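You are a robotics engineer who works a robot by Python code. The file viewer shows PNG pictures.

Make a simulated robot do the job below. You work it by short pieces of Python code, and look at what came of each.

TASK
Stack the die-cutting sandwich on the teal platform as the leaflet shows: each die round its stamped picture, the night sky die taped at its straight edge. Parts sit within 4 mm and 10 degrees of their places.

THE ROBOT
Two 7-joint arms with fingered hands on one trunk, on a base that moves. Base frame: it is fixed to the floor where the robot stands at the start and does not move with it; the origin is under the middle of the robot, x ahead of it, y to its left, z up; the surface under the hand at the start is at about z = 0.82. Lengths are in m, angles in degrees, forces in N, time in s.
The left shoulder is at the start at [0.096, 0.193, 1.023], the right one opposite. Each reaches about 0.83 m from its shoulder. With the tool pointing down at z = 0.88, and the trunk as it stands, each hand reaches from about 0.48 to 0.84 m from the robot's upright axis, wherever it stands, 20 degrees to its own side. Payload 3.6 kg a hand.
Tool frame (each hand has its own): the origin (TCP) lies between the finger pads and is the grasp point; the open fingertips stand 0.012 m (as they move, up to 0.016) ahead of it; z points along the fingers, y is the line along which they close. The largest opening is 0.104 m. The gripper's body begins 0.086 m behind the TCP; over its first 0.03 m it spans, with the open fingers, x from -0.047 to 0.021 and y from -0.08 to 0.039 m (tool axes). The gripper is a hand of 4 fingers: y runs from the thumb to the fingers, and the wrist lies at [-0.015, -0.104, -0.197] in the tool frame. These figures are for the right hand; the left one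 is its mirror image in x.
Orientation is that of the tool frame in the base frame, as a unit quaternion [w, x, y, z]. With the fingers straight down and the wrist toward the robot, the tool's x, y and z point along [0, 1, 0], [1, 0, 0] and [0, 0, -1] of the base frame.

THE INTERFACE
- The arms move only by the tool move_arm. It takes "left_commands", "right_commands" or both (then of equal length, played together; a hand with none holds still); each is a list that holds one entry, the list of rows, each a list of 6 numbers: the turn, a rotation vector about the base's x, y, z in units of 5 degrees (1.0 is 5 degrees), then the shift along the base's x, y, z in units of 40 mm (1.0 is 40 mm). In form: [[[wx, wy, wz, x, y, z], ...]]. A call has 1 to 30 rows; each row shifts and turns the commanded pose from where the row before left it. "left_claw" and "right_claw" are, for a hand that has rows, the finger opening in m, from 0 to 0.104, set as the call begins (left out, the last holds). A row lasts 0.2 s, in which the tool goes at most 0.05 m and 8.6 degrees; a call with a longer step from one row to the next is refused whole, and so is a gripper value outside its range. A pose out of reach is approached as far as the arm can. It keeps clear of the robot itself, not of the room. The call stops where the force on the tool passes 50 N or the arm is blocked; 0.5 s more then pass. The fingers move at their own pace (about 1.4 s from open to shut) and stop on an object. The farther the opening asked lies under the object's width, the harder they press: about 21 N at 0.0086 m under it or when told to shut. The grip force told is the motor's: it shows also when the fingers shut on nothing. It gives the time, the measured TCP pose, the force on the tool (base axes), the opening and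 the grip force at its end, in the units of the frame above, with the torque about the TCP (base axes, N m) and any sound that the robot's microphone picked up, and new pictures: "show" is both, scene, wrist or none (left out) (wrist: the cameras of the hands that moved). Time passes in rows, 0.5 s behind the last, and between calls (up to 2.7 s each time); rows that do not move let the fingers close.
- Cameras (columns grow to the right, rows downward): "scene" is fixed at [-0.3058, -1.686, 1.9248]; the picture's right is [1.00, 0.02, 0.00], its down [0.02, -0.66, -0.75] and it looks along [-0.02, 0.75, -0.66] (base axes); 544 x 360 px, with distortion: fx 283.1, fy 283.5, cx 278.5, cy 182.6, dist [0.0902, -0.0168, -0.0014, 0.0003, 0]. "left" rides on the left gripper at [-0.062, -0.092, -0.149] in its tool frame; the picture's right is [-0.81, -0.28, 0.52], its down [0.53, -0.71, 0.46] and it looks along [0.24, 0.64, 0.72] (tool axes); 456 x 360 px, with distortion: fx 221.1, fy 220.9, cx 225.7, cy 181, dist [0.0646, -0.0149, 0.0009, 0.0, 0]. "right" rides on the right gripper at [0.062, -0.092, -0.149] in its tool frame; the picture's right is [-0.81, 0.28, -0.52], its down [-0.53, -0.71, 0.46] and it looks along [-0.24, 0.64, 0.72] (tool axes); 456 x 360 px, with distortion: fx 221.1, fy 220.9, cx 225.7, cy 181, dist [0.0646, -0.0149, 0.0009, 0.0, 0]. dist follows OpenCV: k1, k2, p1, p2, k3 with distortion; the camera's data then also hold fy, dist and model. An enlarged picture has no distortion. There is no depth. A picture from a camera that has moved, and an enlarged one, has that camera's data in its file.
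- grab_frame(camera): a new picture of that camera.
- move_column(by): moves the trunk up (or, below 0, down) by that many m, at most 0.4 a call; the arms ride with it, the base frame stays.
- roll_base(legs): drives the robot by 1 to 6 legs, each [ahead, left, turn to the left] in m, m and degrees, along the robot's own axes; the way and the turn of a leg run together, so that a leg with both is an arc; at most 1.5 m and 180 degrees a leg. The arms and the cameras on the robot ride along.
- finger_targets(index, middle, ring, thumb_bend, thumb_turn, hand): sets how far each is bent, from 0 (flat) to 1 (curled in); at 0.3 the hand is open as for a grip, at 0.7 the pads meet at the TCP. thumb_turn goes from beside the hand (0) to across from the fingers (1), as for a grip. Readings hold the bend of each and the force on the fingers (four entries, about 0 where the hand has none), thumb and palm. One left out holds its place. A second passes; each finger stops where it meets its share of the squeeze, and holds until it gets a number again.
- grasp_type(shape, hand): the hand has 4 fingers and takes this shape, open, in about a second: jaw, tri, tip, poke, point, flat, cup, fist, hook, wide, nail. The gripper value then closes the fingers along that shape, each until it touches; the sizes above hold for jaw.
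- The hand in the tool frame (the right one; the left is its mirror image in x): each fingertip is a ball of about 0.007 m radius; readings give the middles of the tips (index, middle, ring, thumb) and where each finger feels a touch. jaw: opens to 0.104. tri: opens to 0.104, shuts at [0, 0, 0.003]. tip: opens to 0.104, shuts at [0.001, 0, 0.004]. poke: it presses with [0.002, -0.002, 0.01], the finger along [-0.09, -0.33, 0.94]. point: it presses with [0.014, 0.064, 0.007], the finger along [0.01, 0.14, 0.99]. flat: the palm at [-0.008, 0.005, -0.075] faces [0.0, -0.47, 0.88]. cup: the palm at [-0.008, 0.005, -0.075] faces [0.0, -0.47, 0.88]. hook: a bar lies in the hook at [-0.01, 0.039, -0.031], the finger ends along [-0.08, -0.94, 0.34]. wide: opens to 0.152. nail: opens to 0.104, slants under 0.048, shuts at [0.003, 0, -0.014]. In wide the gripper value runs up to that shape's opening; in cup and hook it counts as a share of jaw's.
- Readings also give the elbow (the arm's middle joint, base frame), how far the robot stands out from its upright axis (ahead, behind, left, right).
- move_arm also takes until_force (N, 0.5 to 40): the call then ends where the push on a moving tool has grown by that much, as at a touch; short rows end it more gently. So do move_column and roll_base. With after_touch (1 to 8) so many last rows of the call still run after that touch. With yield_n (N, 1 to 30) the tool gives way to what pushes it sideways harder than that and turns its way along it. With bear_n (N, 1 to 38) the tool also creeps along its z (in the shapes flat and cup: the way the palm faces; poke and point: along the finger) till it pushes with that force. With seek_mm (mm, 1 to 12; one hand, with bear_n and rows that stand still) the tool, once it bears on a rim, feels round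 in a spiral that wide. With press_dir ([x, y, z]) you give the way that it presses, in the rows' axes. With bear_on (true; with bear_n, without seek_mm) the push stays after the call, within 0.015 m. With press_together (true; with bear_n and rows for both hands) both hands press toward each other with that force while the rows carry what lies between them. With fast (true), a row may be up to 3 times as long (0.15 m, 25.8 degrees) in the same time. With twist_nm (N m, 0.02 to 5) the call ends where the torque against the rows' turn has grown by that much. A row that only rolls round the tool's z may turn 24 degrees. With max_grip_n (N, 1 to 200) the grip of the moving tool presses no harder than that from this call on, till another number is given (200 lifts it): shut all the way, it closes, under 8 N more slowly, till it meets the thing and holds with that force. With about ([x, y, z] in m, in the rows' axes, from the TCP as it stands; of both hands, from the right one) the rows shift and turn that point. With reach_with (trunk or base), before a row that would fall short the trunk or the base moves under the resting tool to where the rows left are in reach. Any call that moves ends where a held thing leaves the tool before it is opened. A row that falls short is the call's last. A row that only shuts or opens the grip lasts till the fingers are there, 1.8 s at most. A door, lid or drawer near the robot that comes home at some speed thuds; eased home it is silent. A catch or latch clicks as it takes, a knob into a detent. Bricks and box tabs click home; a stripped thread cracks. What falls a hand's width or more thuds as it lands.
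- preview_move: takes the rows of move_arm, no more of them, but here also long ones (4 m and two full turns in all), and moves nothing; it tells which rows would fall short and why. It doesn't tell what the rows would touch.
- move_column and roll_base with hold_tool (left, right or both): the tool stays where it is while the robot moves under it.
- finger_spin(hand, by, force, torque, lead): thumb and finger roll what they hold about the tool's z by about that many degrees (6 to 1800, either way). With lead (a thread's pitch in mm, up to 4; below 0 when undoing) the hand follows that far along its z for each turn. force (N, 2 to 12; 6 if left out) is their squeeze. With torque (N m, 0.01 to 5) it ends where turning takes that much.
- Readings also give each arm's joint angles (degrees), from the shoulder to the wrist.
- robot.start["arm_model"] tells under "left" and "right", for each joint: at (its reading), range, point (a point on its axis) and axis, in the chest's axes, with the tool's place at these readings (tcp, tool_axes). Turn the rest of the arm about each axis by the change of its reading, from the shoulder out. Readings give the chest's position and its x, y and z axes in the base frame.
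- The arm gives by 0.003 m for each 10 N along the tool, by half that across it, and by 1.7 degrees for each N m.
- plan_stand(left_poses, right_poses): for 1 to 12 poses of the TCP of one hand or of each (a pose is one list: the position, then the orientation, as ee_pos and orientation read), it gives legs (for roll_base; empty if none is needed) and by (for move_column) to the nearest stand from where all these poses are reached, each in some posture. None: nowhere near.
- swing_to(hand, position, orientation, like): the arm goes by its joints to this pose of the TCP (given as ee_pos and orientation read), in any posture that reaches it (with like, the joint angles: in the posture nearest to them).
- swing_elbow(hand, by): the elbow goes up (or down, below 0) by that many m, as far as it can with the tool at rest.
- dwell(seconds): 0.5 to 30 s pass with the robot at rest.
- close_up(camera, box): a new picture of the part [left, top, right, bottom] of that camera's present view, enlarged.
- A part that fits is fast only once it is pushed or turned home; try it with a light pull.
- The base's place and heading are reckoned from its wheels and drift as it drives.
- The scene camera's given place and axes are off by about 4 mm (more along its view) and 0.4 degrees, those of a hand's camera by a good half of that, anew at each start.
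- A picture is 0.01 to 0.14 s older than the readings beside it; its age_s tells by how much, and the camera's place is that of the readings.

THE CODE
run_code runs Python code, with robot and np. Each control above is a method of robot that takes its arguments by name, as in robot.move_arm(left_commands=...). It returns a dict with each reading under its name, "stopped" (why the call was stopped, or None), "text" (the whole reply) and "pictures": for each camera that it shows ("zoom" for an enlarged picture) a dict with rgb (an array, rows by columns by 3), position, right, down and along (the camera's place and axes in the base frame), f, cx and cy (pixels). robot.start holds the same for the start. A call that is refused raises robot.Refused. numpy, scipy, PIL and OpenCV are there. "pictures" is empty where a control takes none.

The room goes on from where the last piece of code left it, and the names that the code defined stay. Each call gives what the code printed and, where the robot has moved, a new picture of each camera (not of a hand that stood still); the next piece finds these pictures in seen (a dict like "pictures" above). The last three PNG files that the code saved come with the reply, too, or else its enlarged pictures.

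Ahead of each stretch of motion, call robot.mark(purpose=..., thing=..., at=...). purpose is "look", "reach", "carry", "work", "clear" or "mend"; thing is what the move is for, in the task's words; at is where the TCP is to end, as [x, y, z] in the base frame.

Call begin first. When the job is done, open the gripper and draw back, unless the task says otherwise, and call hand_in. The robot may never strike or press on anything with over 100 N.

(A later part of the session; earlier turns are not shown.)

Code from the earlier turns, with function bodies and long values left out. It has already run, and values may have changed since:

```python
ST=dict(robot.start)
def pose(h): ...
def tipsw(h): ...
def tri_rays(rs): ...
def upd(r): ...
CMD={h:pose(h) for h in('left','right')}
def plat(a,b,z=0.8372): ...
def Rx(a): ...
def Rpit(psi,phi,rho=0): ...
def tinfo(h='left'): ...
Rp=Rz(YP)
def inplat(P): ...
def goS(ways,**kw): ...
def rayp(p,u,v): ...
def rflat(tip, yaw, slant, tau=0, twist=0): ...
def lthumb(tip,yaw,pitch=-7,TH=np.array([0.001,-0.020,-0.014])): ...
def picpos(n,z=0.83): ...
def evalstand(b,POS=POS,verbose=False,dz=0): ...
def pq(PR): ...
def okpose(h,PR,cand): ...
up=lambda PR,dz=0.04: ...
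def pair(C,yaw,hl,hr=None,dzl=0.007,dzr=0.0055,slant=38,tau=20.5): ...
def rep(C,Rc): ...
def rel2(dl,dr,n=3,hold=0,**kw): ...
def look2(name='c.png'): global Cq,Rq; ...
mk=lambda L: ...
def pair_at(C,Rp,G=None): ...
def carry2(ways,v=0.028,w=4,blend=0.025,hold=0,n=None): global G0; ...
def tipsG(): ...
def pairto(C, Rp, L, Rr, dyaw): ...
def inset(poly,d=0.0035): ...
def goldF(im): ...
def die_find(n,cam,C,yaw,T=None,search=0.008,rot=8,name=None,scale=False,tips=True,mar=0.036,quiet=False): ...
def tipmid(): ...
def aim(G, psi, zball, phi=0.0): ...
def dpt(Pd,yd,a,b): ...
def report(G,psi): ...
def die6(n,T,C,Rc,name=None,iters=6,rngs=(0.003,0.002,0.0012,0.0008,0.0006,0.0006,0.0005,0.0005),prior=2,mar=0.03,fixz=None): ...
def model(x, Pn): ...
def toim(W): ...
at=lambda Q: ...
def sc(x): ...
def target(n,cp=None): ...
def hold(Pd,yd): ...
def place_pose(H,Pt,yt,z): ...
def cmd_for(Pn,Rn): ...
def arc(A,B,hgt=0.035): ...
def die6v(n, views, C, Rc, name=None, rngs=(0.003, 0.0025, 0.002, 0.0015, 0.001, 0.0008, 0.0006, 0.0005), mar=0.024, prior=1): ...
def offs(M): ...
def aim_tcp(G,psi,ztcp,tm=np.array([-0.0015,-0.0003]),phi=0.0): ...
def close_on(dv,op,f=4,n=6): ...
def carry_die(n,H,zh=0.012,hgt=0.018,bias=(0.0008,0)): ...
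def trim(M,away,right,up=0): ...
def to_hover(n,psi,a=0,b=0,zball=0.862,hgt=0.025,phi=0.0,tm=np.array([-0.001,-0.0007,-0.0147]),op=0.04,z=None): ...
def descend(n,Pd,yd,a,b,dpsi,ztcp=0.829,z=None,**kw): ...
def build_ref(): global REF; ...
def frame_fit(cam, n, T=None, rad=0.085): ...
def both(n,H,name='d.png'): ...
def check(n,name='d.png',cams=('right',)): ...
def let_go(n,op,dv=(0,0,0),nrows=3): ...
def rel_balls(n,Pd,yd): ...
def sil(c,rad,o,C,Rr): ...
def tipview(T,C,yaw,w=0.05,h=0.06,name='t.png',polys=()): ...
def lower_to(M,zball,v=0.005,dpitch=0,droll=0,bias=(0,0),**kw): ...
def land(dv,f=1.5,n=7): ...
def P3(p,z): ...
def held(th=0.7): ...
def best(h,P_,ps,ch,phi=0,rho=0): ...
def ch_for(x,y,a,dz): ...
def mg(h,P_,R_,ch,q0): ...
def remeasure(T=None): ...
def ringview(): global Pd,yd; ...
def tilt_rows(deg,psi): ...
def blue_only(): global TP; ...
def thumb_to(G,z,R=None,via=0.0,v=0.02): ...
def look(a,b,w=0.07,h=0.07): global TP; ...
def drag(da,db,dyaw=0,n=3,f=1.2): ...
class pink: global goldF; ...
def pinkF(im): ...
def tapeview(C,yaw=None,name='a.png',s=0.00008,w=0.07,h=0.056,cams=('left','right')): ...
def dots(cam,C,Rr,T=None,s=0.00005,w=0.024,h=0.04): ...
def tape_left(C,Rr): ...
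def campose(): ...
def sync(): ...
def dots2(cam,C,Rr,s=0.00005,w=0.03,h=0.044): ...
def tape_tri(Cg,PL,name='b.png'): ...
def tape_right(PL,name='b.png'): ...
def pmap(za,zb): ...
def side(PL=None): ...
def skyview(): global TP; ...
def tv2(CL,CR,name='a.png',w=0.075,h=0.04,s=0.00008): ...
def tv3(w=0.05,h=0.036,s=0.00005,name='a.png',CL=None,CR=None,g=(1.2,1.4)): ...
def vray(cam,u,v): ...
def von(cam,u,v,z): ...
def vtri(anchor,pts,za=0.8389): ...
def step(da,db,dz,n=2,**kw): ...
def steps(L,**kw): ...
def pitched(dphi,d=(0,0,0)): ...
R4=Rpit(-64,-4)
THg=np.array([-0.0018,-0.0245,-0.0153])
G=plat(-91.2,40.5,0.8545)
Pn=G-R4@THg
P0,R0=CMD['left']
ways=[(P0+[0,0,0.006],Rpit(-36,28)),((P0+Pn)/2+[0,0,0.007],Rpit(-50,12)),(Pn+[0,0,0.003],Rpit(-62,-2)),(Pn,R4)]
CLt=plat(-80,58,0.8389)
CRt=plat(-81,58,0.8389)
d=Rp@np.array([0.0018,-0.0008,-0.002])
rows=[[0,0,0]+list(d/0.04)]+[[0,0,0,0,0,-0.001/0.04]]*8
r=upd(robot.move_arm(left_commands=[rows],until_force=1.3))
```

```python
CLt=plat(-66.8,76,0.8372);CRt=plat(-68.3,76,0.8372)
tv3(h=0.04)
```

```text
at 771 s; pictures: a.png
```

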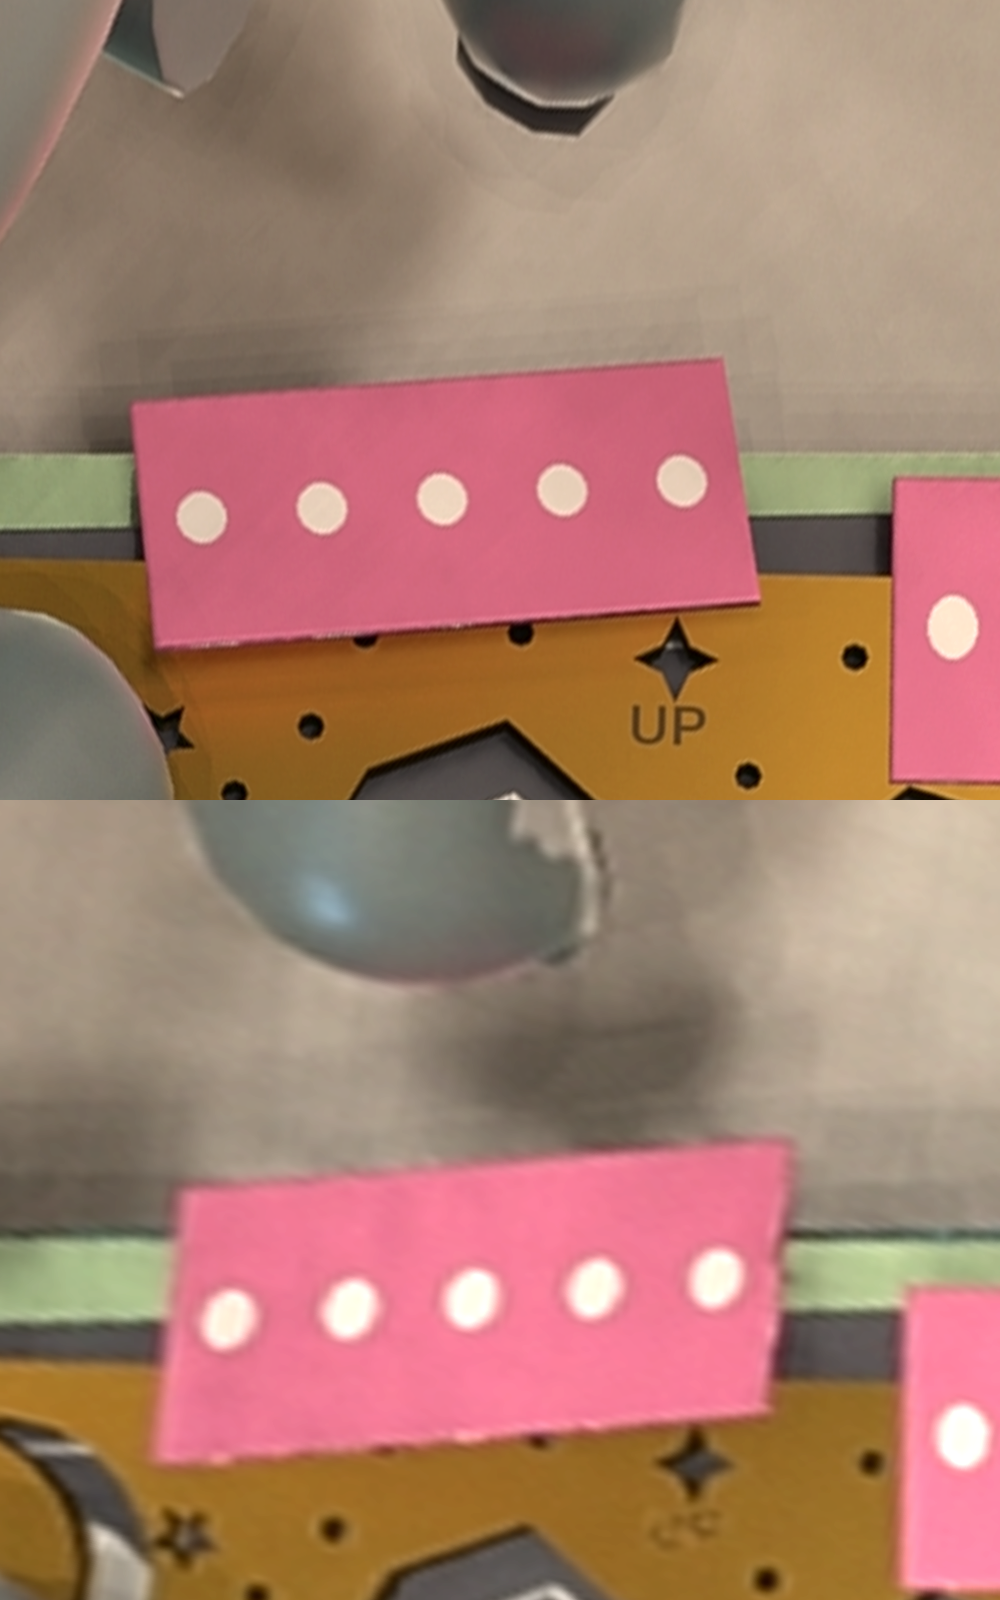

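```python
vtri(((676,659),(695,1464)),{'nail right corner':((579,133),(560,962)),'far right':((723,358),(793,1140)),'far left':((132,404),(181,1190)),'near right':((760,602),(770,1411)),'near left':((157,647),(155,1464)),'mid dot':((442,499),(472,1298)),'t2 corner':((894,478),(907,1289))})
A=von('left',676,659,0.8389);q=(tipsw('left')[0]-A)@Rp*1000;print('model index',np.round([-q[1],q[0],q[2]+1.7],1))
print('plate edge',[round(float(((von(c,*p,0.8372)-von(c,*a,0.8389))@Rp*1000)[0]),1) for c,p,a in (('left',(800,453),(676,659)),('right',(830,1236),(695,1464)))])
```

```text
nail right corner right -5.0 away 24.3 up 3.4 [0.1 0.1]
far right right 2.7 away 16.9 up -0.6 [0.1 0.1]
far left right -27.0 away 14.0 up 0.2 [0.1 0.1]
near right right 4.1 away 2.5 up 2.1 [0. 0.]
near left right -25.6 away -0.4 up 2.9 [0. 0.]
mid dot right -11.5 away 8.4 up 1.2 [0. 0.]
t2 corner right 10.7 away 8.7 up 1.9 [0. 0.]
model index [-6.6 25.7 12.1]
plate edge [11.7, 11.9]
at 771 s; pictures: none, as the robot has not moved
```

```python
sync();P0,R0=CMD['left'];IX=np.array(ST['left_fingertips'][0])
I0=P0+R0@IX
def ixpose(da,db,dz,phi,psi=-64):
    R=Rpit(psi,phi);return I0+Rp@np.array([db,-da,dz])/1000-R@IX,R
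ways=[ixpose(0,0,2.5,-4),ixpose(-2.5,-1.5,-1.5,3),ixpose(-5.2,-3.2,-7.8,10)]
robot.mark(purpose="mend",thing="left tape",at=np.round(ways[-1][0],3).tolist())
r=goS(ways,blend=0.002,v=0.004,w=3,hold=1)
sync();print('index',inplat(tipsw('left')[0]),'thumb',inplat(tipsw('left')[3]),ST['left_finger forces']);tv3(h=0.04)
```

```text
left rows 7 err mm [-0.1  0.1 -0.3] deg [ 0.02 -0.05 -0.25]
index [-70.1  84.2   3.9] thumb [-94.7  43.1  12.3] [0.0, 0.0, 0.1, 0.0, 0.0, 0.0]
at 773 s; pictures: scene, left, a.png
```

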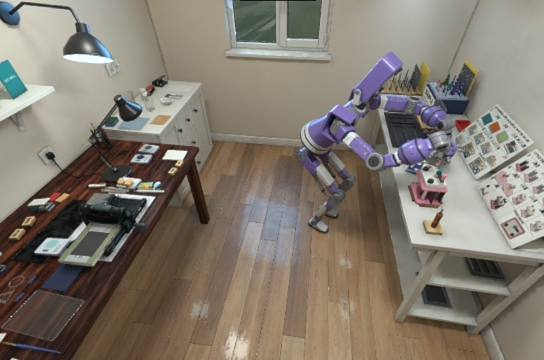

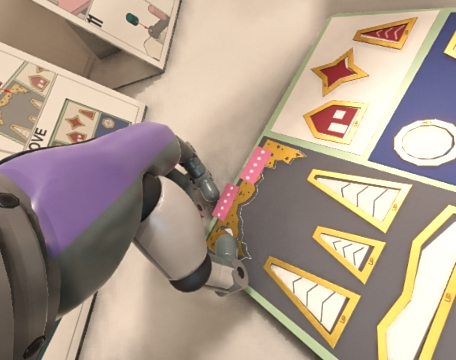

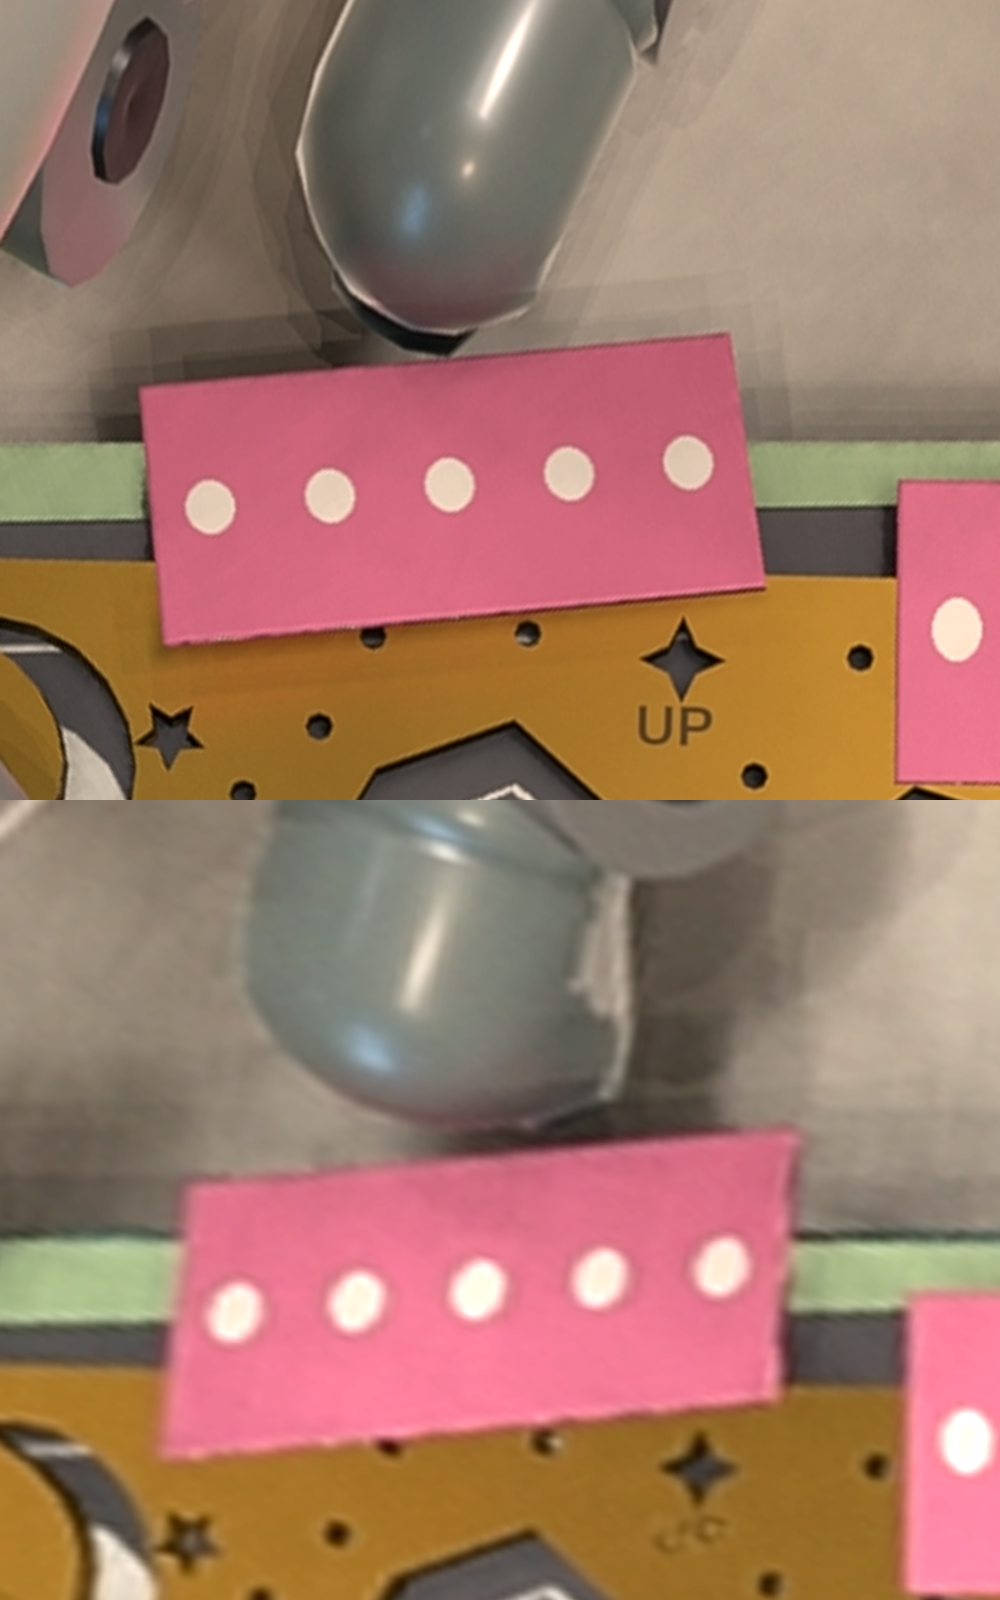

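```python
vtri(((682,660),(699,1469)),{'nail right corner':((452,354),(572,1138)),'far right':((728,333),(798,1129)),'far left':((141,388),(187,1184)),'mid dot':((450,485),(478,1289))})
A=von('left',682,660,0.8389);q=(tipsw('left')[0]-A)@Rp*1000;print('model index',np.round([-q[1],q[0],q[2]+1.7],1))
print('plate edge',[round(float(((von(c,*p,0.8372)-von(c,*a,0.8389))@Rp*1000)[0]),1) for c,p,a in (('left',(800,443),(682,660)),('right',(830,1238),(699,1469)))])
```

```text
nail right corner right -11.5 away 18.4 up -3.6 [0.2 0.2]
far right right 2.4 away 17.9 up -0.9 [0.1 0.1]
far left right -27.0 away 14.6 up 0.1 [0.1 0.1]
mid dot right -11.5 away 9.1 up 1.1 [0.1 0.1]
model index [-12.3  22.1   3.9]
plate edge [11.8, 12.0]
at 773 s; pictures: none, as the robot has not moved
```

```python
steps([(0.9,-1.0,0),(0.3,-1.1,0),(0,-1.5,1.8),(-0.1,-0.8,1.6),(-0.1,-0.7,1.4)])
```

```text
F [-0.4, -0.4, -0.4] [0.0, 0.0, 0.0, 0.0, 0.0, 0.1] index [-68.4  80.5   8.3] thumb [-93.   39.5  16.6]
at 774 s; pictures: scene, left, a.png
```

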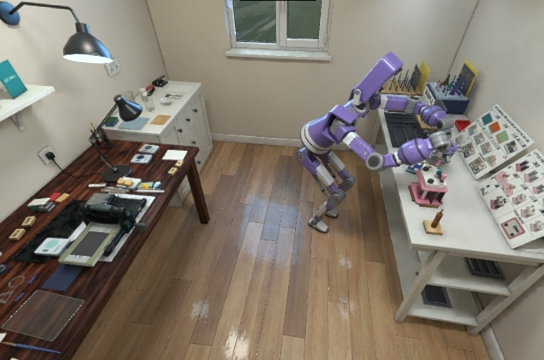

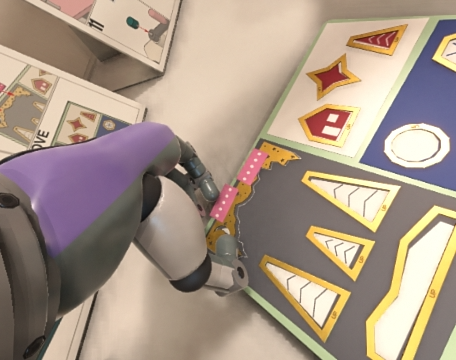

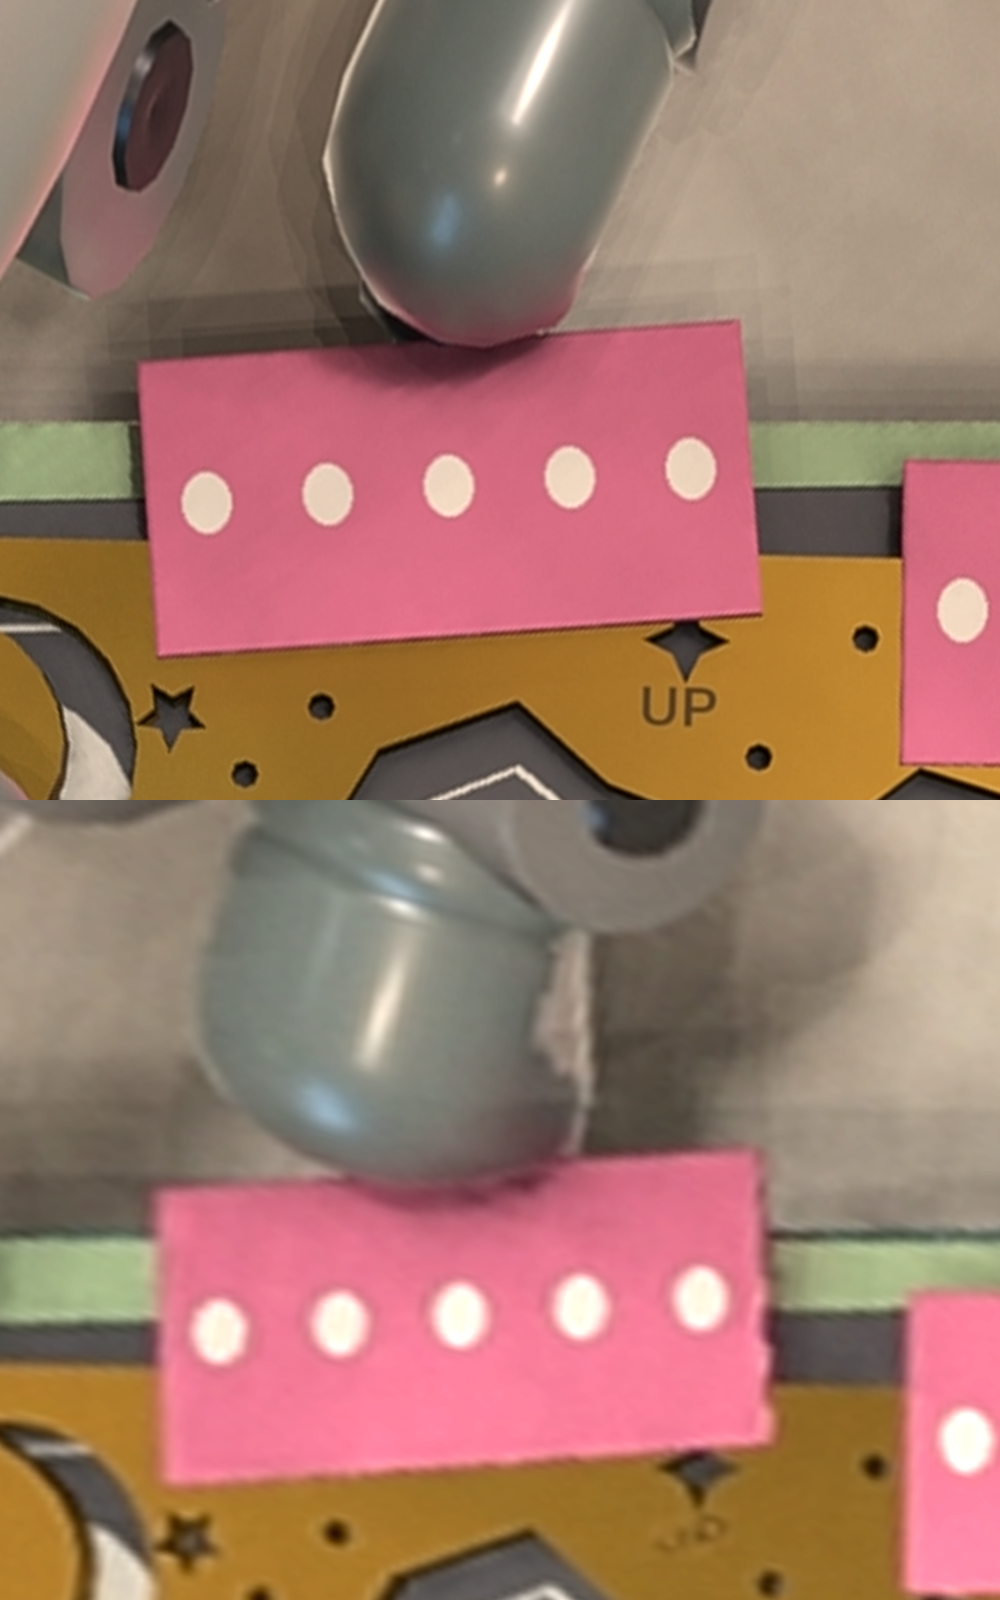

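```python
vtri(((686,640),(698,1469)),{'far right':((739,320),(761,1149)),'far left':((138,363),(155,1190)),'near right':((762,613),(774,1443)),'near left':((159,657),(164,1485)),'mid dot':((449,486),(460,1315))})
A=von('left',686,640,0.8389);q=(tipsw('left')[0]-A)@Rp*1000;print('model index',np.round([-q[1],q[0],q[2]+1.7],1))
```

```text
far right right 2.7 away 16.1 up 1.2 [0. 0.]
far left right -27.2 away 13.9 up 1.5 [0.1 0.1]
near right right 3.8 away 1.3 up 1.7 [0. 0.]
near left right -26.0 away -1.0 up 2.2 [0.1 0.1]
mid dot right -11.7 away 7.6 up 1.8 [0. 0.]
model index [-10.8  17.5   8.3]
at 774 s; pictures: none, as the robot has not moved
```

```python
steps([(0,-0.4,1.0),(-0.1,-1.0,0.8),(-0.2,-1.4,0.1),(-0.2,-1.3,0)])
```

```text
F [-0.2, 0.5, 0.0] [0.0, 0.0, 0.0, 0.1, 0.0, 0.0] index [-67.8  76.4  11. ] thumb [-92.6  35.4  19.4]
at 775 s; pictures: scene, left, a.png
```

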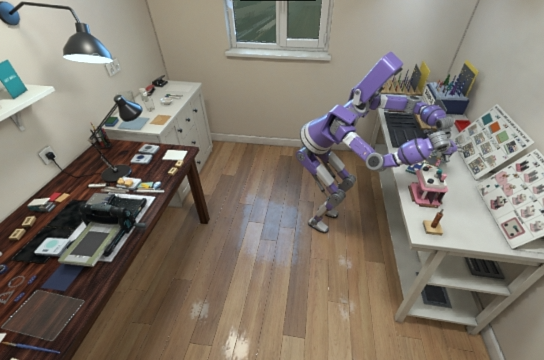

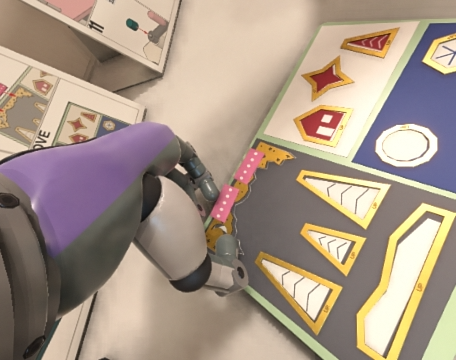

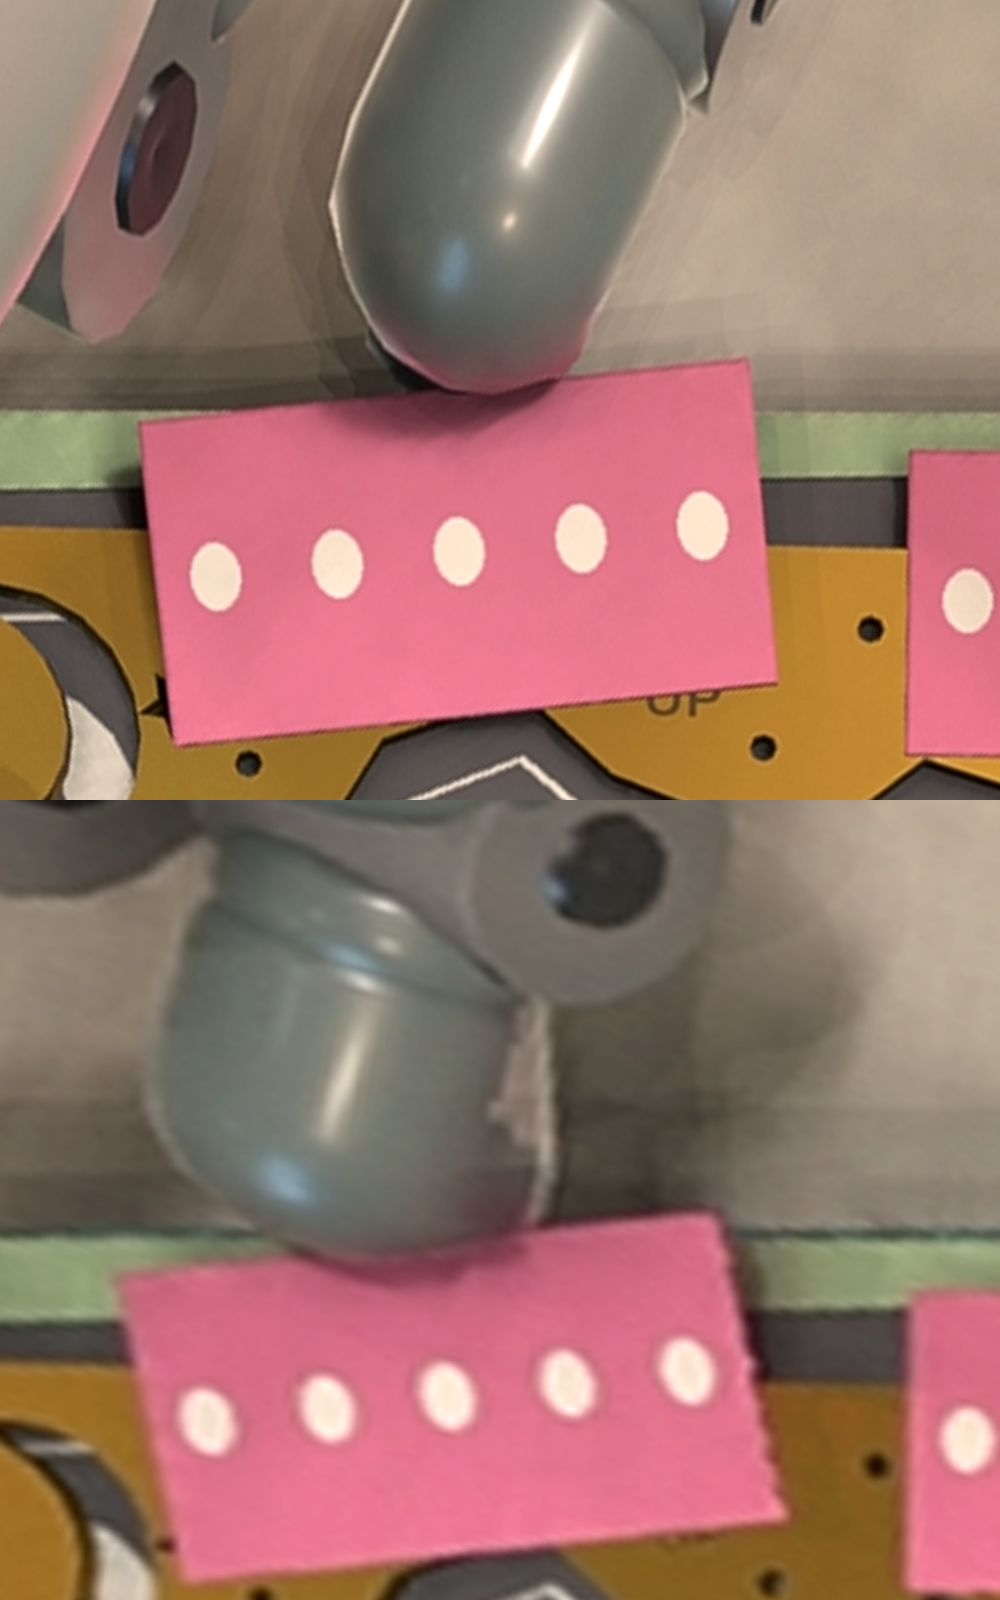

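```python
CLt=plat(-66.8,72,0.8372);CRt=plat(-68.3,72,0.8372)
steps([(-1.0,-0.4,0),(-1.0,-0.3,-0.2),(-0.9,-0.3,-0.2)])
```

```text
F [-0.7, 0.1, 0.8] [0.1, 0.1, 0.0, 0.0, 0.1, 0.0] index [-70.9  75.3  10.8] thumb [-95.6  34.3  19.1]
at 776 s; pictures: scene, left, a.png
```

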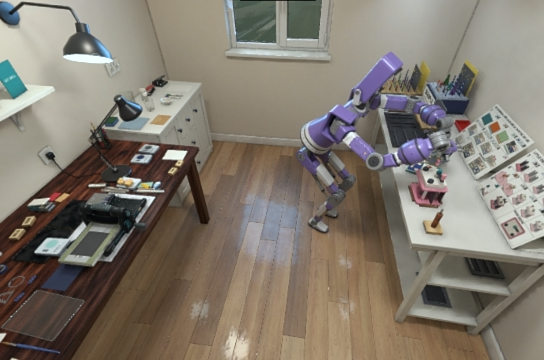

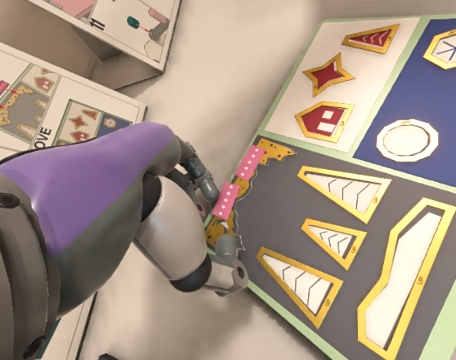

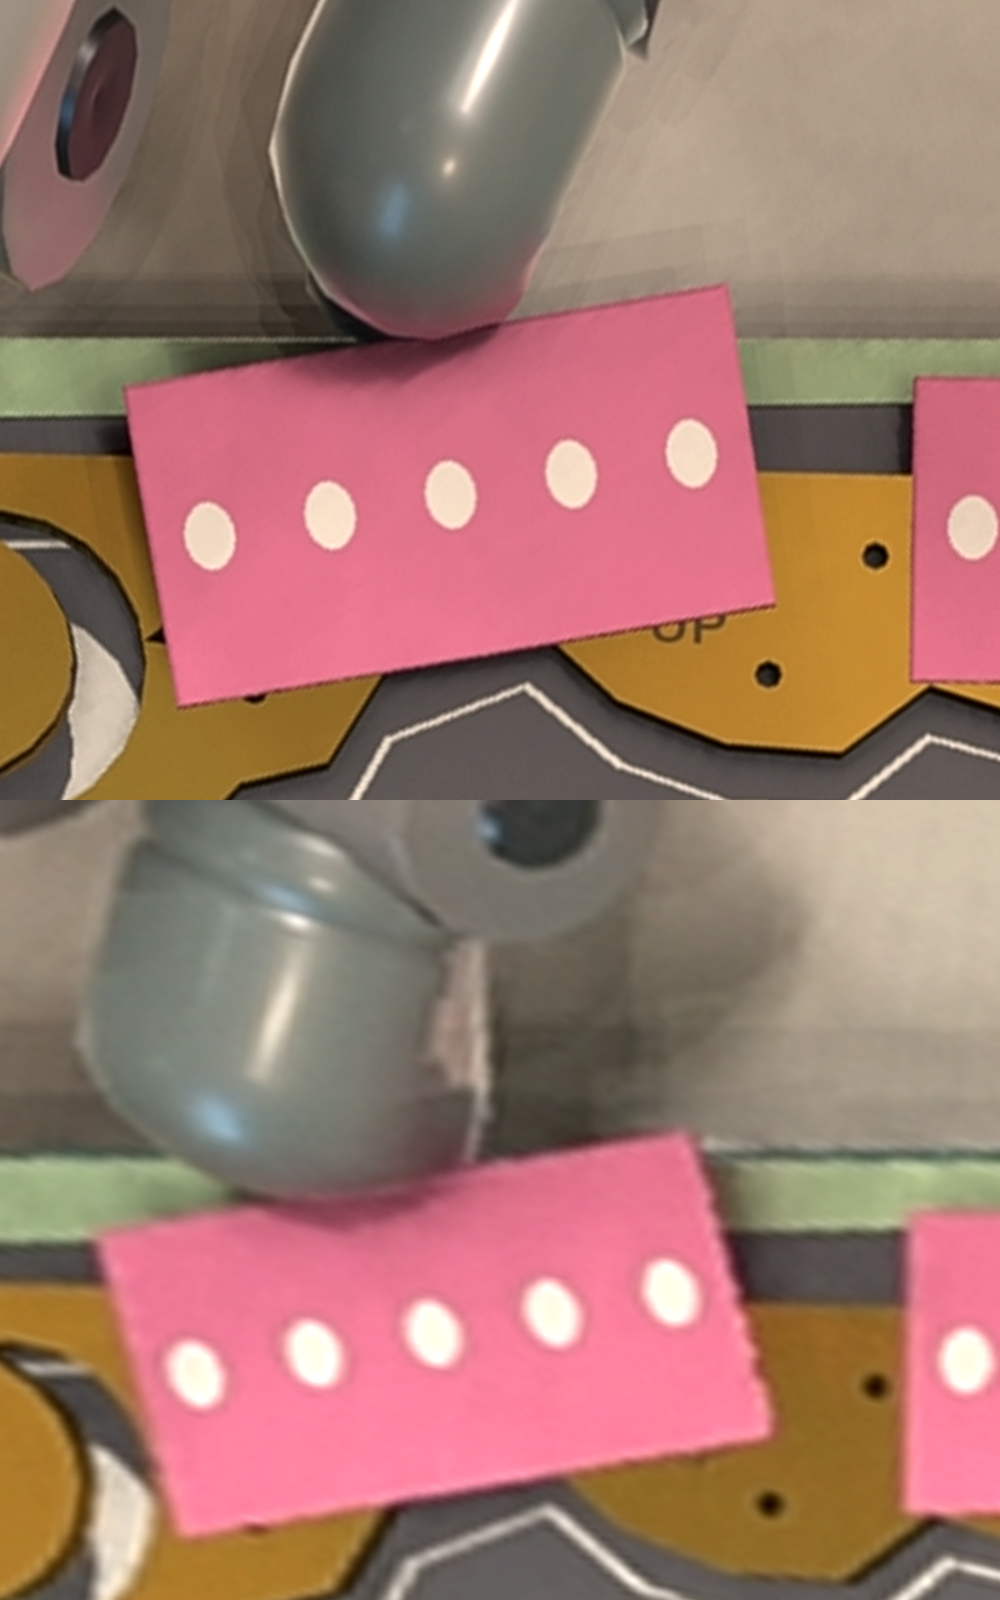

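```python
def vtri2(anchor,pts):
    A={c:von(c,*p,0.8389) for c,p in zip(('left','right'),anchor)};A0=np.array([0,0,0.0017])+Rp@np.array([0.0001,-0.00895,0])
    for n,(pl,pr) in pts.items():
        rays=[tuple(x-A[c]+A0 for x in vray(c,*p)) for c,p in (('left',pl),('right',pr))]
        X,e=tri_rays(rays);q=X@Rp*1000;print(n,'right %.1f away %.1f up %.1f'%(-q[1],q[0],q[2]),np.round(e,2))
    q=(tipsw('left')[0]-A['left']+A0)@Rp*1000;print('model index',np.round([-q[1],q[0],q[2]],1))
vtri2(((875,556),(875,1386)),{'far right':((725,283),(689,1130)),'far left':((123,388),(95,1237)),'near right':((776,604),(775,1434)),'near left':((178,707),(182,1539)),'mid dot':((450,494),(434,1333))})
steps([(0,0,-1.0),(0,0.3,-0.9),(0,1.5,-0.2),(1.0,2.5,0),(5,2.0,0),(4.5,1.0,0)])
```

```text
far right right 1.4 away 12.3 up 3.6 [0. 0.]
far left right -28.0 away 7.0 up 3.6 [0.1 0.1]
near right right 4.0 away -2.3 up 1.8 [0. 0.]
near left right -25.5 away -7.5 up 1.8 [0.1 0.1]
mid dot right -12.0 away 2.5 up 2.7 [0. 0.]
model index [-13.7  12.2  10.8]
F [-0.4, -0.3, 0.5] [0.0, 0.0, 0.0, 0.0, 0.0, 0.1] index [-61.   83.7   8.4] thumb [-85.6  42.6  16.7]
at 778 s; pictures: scene, left, a.png
```

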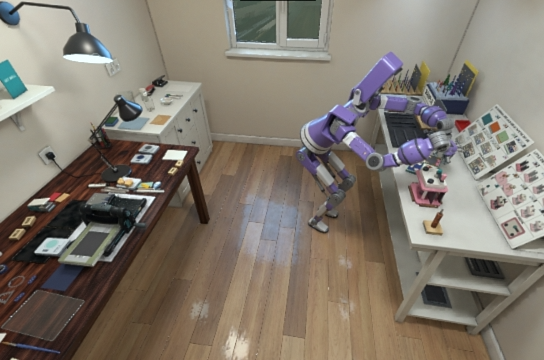

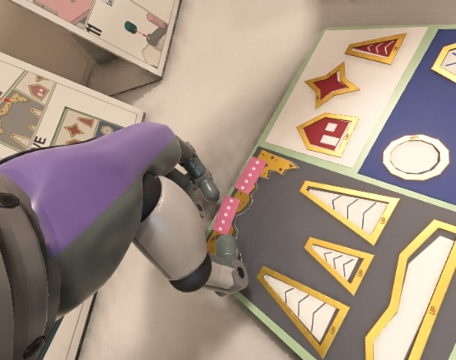

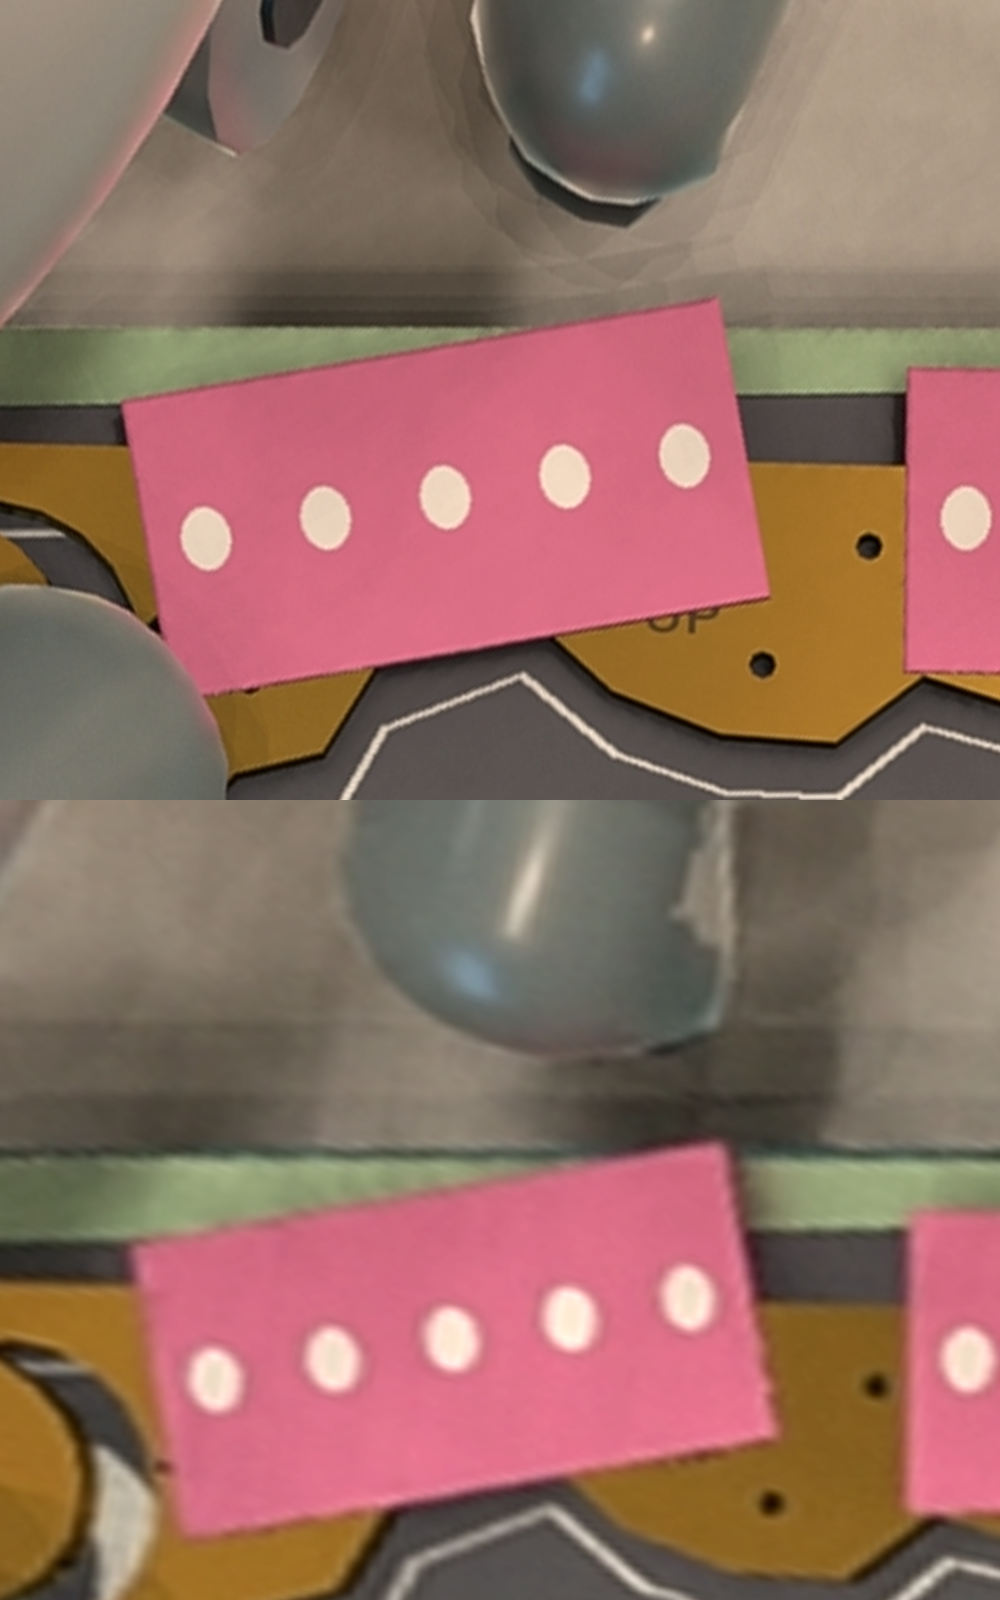

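```python
vtri2(((869,546),(876,1386)),{'nail corner':((627,225),(668,1056)),'far right':((717,297),(723,1141)),'far left':((122,404),(131,1248)),'mid dot':((445,497),(452,1338))})
```

```text
nail corner right -3.1 away 17.1 up -0.1 [0. 0.]
far right right 1.4 away 12.3 up 1.8 [0. 0.]
far left right -27.9 away 6.9 up 1.9 [0. 0.]
mid dot right -12.0 away 2.4 up 1.8 [0. 0.]
model index [-3.6 20.   8.4]
at 778 s; pictures: none, as the robot has not moved
```

```python
steps([(1.8,-1.6,0.3),(1.0,-2.0,0.1),(0,-1.7,0),(0.1,-1.5,0),(0.1,-1.4,0)])
```

```text
F [-0.4, -0.9, -0.1] [0.0, 0.1, 0.0, 0.0, 0.0, 0.0] index [-58.8  74.2   7.6] thumb [-83.4  33.1  15.8]
at 779 s; pictures: scene, left, a.png
```

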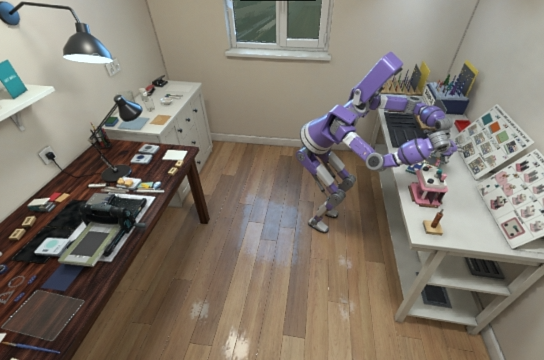

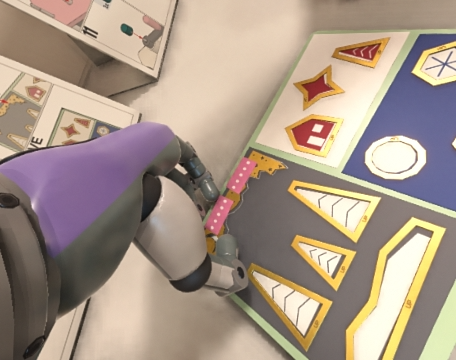

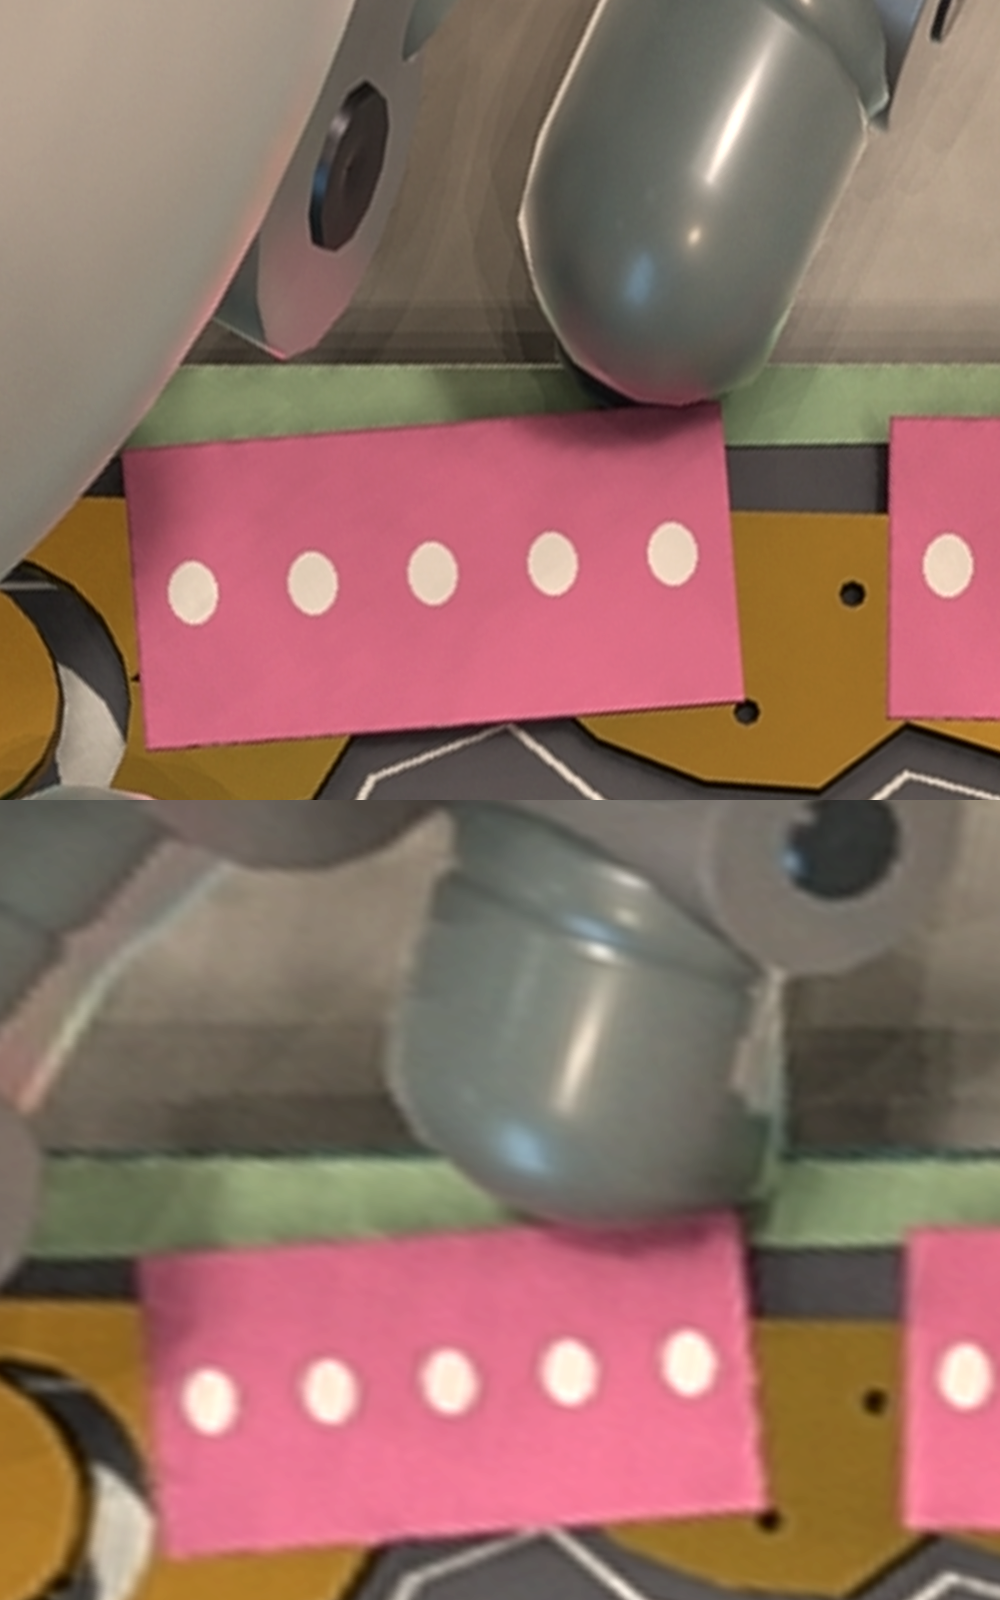

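```python
P0,R0=CMD['left'];TH=np.array(ST['left_fingertips'][3])
R4=Rpit(-64,-4);G=plat(-91.2,43.3,0.8525);W=cmd_for(G-R4@TH,R4);W=(W[0],R4)
robot.mark(purpose="mend",thing="night sky die",at=np.round(W[0],3).tolist())
ways=[(P0+Rp@[0.004,0,0.0003],R0),(P0+Rp@[0.007,0.002,0.004],Rpit(-64,7)),(W[0]+[0,0,0.002],Rpit(-64,-2)),W]
r=goS(ways,blend=0.002,v=0.005,w=4,hold=1)
sync();tinfo();print(np.round([inplat(t) for t in tipsw('left')[[0,3]]],1))
T=remeasure();check('sky',name=None)
CLt=plat(-62,52,0.8389);CRt=plat(-63,52,0.8389)
tv2(CLt,CRt,w=0.12,h=0.07,s=0.0001)
```

```text
left rows 7 err mm [ 0.3 -0.1 -0.8] deg [-0.38  0.12 -0.33]
t 781.3 pos [0.6623, -0.2489, 0.842] F [-0.3, 0.1, 0.7] open 0.0334 grip 0.1 ff [0.0, 0.1, 0.0, 0.1, 0.0, 0.0]
   tips mm [[-1.8, 24.0, -14.1], [9.2, -3.6, -46.2], [25.2, -6.6, -55.7], [-2.3, -24.6, -14.0]] z [0.8578 0.8878 0.897  0.8542]
   touch-tip (tool mm) [None, None, None, None]
[[-65.2  84.5  20.6]
 [-90.3  43.   17. ]]
grey [-56.4   0. ] 0.88 0.8
white [54.  35.2] 1.51 1.0
blue [ 53.2 -37.4] 0.31 1.0
sky right lies: away 2.8 right -0.1 yaw -2.4 (frame fit 0.60)
at 781 s; pictures: scene, left, a.png
```

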